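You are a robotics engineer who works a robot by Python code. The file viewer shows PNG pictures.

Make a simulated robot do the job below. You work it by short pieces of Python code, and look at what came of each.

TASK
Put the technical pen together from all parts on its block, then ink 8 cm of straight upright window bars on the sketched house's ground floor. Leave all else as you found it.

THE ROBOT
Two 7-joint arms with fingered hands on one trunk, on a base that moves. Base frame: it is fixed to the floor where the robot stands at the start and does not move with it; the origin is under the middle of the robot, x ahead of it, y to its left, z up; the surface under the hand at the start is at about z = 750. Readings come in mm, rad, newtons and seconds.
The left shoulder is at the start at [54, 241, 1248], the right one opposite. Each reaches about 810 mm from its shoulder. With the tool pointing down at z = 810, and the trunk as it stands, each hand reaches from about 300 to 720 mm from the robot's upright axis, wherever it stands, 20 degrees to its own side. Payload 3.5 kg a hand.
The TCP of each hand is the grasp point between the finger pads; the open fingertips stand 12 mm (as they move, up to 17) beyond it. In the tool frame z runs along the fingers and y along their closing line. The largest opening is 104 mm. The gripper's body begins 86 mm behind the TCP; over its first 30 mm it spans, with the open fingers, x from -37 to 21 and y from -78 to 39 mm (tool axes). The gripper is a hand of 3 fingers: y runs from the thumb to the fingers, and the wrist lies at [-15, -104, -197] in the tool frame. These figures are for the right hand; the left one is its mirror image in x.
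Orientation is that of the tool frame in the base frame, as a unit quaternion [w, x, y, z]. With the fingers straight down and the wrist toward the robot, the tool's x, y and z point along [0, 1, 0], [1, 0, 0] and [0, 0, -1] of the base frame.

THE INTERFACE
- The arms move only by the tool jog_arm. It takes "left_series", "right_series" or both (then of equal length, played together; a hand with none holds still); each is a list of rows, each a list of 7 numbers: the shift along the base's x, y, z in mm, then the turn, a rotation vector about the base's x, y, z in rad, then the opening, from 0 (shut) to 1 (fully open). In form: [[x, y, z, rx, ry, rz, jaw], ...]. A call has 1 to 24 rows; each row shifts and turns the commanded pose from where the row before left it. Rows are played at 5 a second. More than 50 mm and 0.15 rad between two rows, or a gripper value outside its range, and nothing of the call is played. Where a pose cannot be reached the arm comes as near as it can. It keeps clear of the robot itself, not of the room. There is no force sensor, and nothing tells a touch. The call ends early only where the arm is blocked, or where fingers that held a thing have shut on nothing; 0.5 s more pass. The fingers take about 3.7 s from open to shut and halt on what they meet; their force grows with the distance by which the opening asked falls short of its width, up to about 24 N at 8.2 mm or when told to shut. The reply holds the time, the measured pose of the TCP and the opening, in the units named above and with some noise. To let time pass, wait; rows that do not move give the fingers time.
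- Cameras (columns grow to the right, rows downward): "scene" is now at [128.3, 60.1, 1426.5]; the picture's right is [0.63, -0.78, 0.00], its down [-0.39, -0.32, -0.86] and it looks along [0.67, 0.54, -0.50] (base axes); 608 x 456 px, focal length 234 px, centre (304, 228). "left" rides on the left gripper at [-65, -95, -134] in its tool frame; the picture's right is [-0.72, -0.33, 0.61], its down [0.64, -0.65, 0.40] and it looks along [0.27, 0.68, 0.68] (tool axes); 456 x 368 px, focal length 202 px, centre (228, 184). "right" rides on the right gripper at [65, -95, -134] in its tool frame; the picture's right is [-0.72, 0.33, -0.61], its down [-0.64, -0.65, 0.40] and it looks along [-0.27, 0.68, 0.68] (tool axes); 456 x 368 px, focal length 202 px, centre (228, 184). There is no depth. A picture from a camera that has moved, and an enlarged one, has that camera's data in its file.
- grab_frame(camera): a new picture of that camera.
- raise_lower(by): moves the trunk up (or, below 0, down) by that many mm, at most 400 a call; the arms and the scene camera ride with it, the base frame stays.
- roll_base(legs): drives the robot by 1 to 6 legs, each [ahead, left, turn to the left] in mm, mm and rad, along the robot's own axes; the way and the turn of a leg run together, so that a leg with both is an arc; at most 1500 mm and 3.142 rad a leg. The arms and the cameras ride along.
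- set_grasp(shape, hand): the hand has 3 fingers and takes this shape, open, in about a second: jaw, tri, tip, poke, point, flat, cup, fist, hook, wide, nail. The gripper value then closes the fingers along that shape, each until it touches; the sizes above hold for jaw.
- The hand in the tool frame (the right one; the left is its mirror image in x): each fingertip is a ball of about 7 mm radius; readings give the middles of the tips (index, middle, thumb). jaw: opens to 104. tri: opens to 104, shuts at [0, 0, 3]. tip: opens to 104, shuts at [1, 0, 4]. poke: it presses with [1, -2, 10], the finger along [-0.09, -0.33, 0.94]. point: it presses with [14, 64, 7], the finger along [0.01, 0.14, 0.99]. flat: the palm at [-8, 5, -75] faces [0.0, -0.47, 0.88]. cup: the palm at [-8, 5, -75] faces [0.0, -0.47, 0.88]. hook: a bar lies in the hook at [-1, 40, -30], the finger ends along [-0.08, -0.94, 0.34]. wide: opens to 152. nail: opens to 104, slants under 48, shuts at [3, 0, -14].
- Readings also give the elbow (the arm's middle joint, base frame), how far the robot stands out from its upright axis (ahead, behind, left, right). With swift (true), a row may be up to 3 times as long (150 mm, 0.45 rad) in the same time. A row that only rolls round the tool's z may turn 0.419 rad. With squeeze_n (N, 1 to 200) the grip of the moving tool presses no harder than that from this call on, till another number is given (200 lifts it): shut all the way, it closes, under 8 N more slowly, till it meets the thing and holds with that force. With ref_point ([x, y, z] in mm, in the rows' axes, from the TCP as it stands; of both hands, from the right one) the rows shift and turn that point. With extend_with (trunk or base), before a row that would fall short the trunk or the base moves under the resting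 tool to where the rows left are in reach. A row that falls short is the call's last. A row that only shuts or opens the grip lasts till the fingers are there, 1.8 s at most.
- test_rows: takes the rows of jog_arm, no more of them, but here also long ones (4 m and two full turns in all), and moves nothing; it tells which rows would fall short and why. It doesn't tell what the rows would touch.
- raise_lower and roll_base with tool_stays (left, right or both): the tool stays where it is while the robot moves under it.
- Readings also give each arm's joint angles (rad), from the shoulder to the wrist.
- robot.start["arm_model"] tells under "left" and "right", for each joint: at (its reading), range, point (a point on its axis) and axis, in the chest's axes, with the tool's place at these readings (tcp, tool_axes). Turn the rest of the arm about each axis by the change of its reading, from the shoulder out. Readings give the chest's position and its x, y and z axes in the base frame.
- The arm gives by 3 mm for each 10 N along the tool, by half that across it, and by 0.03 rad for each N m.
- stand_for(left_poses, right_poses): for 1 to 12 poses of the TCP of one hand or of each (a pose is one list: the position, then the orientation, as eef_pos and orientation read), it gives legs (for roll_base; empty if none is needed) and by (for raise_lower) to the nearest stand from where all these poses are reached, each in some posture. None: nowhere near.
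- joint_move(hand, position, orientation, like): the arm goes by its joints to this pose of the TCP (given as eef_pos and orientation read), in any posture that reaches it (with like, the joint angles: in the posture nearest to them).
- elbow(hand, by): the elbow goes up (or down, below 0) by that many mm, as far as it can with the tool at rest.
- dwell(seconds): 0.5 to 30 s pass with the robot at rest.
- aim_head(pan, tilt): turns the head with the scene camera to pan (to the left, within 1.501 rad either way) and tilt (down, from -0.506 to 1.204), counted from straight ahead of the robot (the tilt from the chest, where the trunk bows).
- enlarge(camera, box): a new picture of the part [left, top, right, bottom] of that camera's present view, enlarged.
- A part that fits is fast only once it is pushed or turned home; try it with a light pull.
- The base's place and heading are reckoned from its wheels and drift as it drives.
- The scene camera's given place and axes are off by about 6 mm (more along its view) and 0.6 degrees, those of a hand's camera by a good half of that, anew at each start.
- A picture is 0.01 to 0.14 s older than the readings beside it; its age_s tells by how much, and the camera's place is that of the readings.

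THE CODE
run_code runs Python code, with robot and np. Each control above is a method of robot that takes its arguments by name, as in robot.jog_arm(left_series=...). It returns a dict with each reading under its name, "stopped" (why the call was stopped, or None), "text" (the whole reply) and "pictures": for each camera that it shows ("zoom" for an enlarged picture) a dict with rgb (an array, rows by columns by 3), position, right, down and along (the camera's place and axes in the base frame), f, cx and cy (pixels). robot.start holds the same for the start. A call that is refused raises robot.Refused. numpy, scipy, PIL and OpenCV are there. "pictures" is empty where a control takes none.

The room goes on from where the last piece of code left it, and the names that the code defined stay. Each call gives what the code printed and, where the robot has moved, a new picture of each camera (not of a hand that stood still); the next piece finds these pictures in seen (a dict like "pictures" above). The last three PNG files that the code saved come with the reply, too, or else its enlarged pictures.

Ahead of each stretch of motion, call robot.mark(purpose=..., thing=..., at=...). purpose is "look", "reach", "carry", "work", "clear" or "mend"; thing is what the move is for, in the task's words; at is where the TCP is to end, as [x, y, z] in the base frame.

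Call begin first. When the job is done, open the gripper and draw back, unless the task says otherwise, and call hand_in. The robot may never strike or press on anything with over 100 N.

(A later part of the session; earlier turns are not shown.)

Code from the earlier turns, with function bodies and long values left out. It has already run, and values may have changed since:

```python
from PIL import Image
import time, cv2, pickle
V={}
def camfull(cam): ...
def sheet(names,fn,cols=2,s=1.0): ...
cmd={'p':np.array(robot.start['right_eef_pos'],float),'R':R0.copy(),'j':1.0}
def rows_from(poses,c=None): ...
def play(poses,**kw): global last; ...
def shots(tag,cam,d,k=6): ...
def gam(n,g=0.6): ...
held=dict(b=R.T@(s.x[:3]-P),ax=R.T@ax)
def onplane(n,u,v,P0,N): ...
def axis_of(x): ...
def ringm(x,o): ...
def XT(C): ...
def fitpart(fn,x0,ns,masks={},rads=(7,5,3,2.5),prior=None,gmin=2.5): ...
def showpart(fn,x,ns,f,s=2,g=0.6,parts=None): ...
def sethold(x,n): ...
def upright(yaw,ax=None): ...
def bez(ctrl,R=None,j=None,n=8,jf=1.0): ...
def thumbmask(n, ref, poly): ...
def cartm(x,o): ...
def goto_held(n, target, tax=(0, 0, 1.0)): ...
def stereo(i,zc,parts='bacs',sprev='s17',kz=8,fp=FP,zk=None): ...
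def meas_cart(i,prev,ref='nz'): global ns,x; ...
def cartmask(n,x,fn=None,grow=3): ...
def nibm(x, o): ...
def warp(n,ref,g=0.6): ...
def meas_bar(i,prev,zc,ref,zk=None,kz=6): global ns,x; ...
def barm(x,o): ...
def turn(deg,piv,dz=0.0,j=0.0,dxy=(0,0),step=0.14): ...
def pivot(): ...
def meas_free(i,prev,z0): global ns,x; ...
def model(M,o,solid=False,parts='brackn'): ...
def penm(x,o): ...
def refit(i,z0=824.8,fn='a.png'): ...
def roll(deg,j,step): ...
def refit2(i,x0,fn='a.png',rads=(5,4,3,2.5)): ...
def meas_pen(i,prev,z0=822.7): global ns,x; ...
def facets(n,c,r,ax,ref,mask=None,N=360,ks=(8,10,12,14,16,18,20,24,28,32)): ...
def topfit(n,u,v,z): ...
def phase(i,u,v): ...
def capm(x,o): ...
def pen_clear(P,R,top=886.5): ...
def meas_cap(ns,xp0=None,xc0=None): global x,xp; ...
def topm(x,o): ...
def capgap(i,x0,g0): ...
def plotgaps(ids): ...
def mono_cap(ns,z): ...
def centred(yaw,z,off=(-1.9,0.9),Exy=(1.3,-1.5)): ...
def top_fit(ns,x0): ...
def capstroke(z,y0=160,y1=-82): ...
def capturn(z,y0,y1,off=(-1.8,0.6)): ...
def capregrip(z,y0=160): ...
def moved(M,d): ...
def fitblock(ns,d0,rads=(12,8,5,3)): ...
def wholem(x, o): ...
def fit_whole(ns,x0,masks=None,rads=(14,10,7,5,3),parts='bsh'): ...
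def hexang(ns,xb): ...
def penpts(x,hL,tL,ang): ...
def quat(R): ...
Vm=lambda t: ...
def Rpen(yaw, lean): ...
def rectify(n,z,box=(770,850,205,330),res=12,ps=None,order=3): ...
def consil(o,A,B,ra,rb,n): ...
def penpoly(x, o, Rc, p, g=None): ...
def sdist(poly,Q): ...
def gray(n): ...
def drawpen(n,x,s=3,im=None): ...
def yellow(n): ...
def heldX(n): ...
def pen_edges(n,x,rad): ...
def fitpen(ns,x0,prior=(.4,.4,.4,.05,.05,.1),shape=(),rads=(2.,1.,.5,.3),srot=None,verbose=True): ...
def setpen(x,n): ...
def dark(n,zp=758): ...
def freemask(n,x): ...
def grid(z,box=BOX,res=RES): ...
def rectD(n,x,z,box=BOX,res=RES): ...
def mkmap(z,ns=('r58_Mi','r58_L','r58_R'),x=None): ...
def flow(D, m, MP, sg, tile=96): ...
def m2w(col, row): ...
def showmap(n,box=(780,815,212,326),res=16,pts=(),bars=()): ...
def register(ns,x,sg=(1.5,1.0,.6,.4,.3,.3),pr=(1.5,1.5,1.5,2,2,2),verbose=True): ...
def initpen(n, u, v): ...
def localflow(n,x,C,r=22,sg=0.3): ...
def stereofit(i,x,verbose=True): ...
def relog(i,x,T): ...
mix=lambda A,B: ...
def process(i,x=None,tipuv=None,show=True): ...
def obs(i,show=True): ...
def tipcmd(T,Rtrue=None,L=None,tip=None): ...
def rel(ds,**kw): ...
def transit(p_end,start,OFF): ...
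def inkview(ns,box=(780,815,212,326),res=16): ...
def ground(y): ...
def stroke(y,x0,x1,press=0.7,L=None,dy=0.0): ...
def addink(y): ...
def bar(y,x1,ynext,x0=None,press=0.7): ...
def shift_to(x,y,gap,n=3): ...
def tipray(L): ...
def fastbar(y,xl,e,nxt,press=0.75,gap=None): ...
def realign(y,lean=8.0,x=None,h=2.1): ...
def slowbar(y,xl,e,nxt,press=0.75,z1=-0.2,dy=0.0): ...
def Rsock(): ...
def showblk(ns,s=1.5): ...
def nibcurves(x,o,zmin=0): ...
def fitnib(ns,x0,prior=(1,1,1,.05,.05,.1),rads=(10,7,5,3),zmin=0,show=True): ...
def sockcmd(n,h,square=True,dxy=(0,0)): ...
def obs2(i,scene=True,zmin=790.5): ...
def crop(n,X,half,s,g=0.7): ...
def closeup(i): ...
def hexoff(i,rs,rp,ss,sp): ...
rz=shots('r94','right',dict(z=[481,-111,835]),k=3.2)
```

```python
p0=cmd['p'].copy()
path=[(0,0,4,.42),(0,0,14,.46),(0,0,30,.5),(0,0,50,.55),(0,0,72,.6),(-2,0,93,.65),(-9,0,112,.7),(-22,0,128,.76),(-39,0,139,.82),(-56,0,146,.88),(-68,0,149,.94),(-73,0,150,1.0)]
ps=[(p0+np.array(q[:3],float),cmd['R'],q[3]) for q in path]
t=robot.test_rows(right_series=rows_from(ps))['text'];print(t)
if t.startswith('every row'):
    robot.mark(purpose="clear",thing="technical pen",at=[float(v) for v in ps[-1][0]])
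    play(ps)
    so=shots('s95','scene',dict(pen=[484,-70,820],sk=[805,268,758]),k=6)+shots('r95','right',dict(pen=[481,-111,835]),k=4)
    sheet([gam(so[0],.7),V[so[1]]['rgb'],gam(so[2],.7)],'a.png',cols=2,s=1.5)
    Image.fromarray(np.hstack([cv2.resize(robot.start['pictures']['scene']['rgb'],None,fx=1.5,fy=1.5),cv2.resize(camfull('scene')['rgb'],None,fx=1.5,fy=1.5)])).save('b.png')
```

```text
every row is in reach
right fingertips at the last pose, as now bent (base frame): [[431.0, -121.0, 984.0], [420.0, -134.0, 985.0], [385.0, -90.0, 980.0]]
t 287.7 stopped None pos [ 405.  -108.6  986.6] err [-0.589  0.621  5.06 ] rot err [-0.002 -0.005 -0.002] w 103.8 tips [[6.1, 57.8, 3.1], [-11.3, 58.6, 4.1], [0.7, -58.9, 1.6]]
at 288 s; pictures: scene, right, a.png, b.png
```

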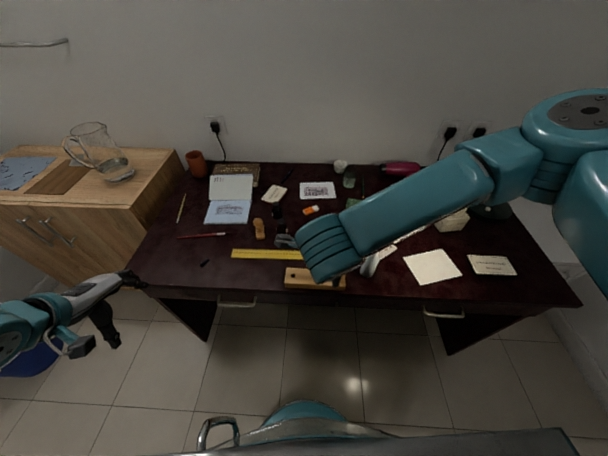

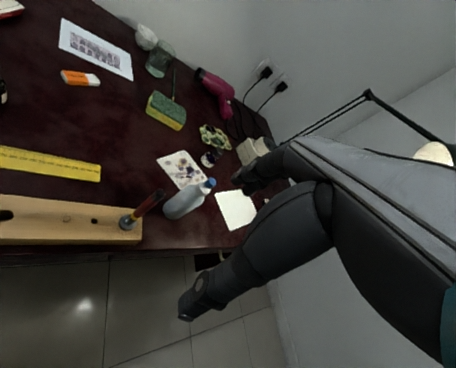

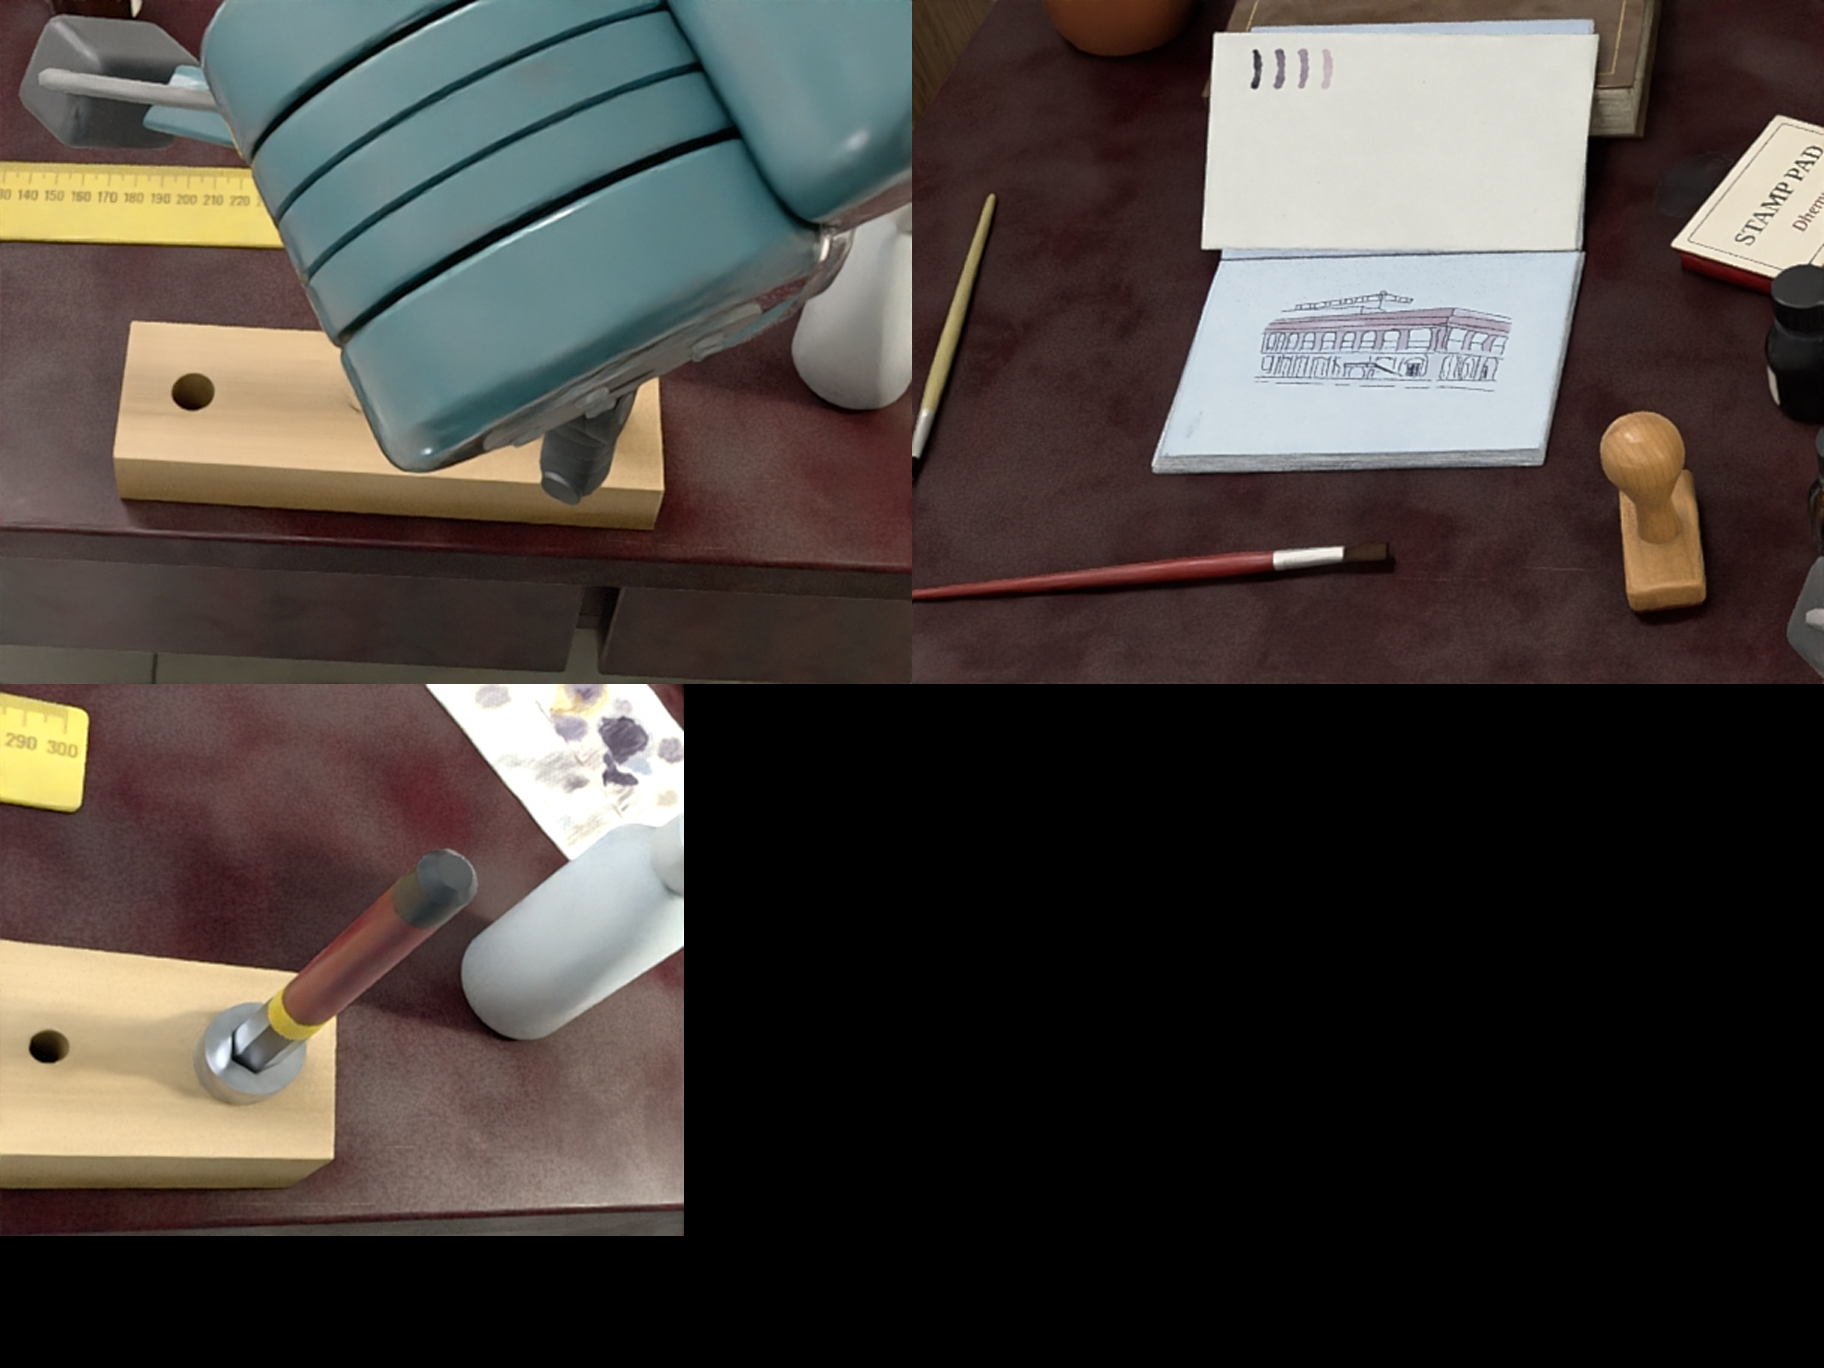

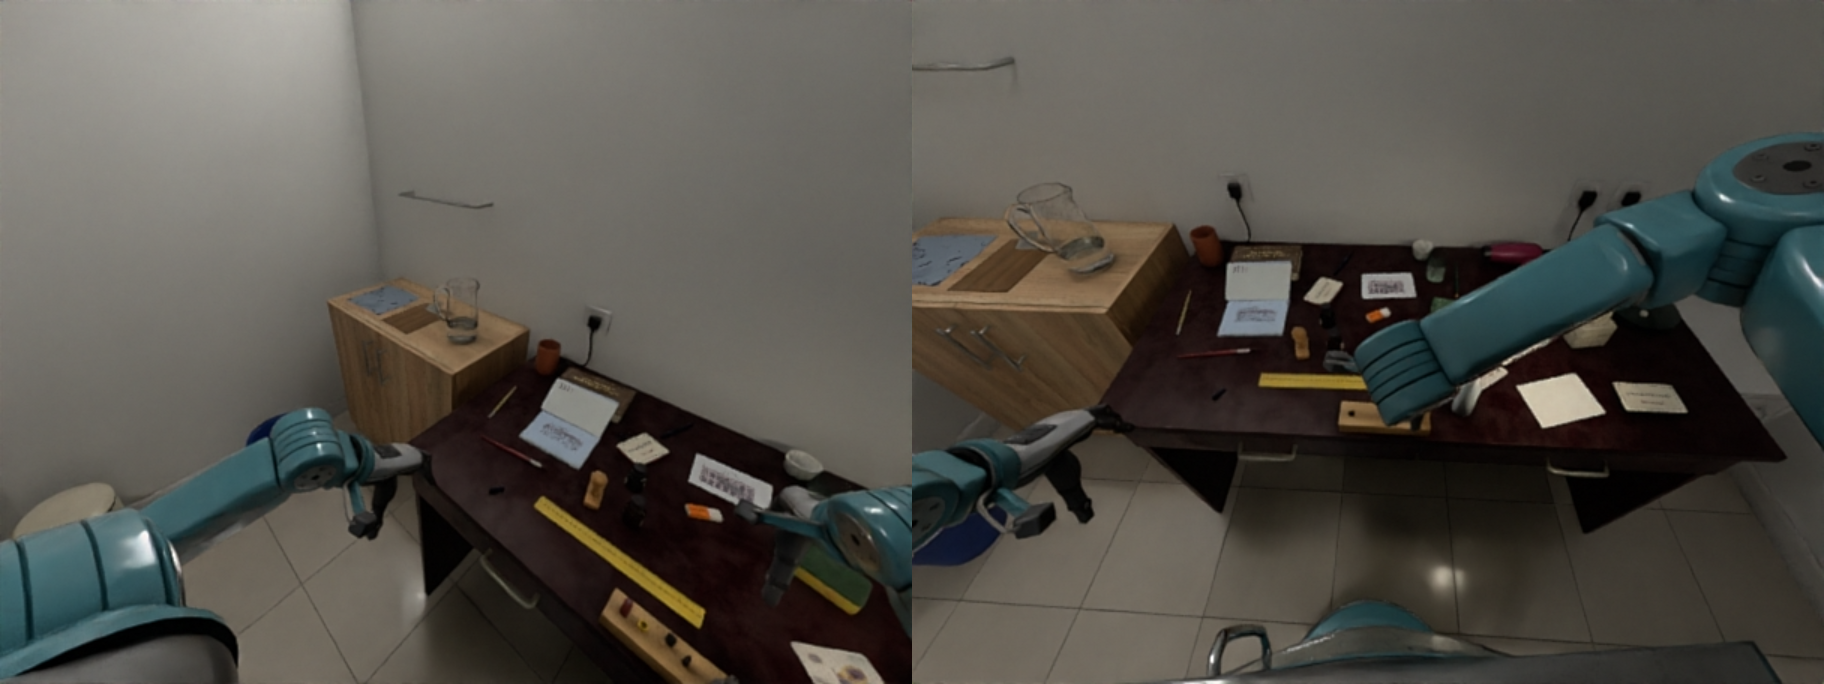

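Request:
hand_in()

```text
Handed in.
```

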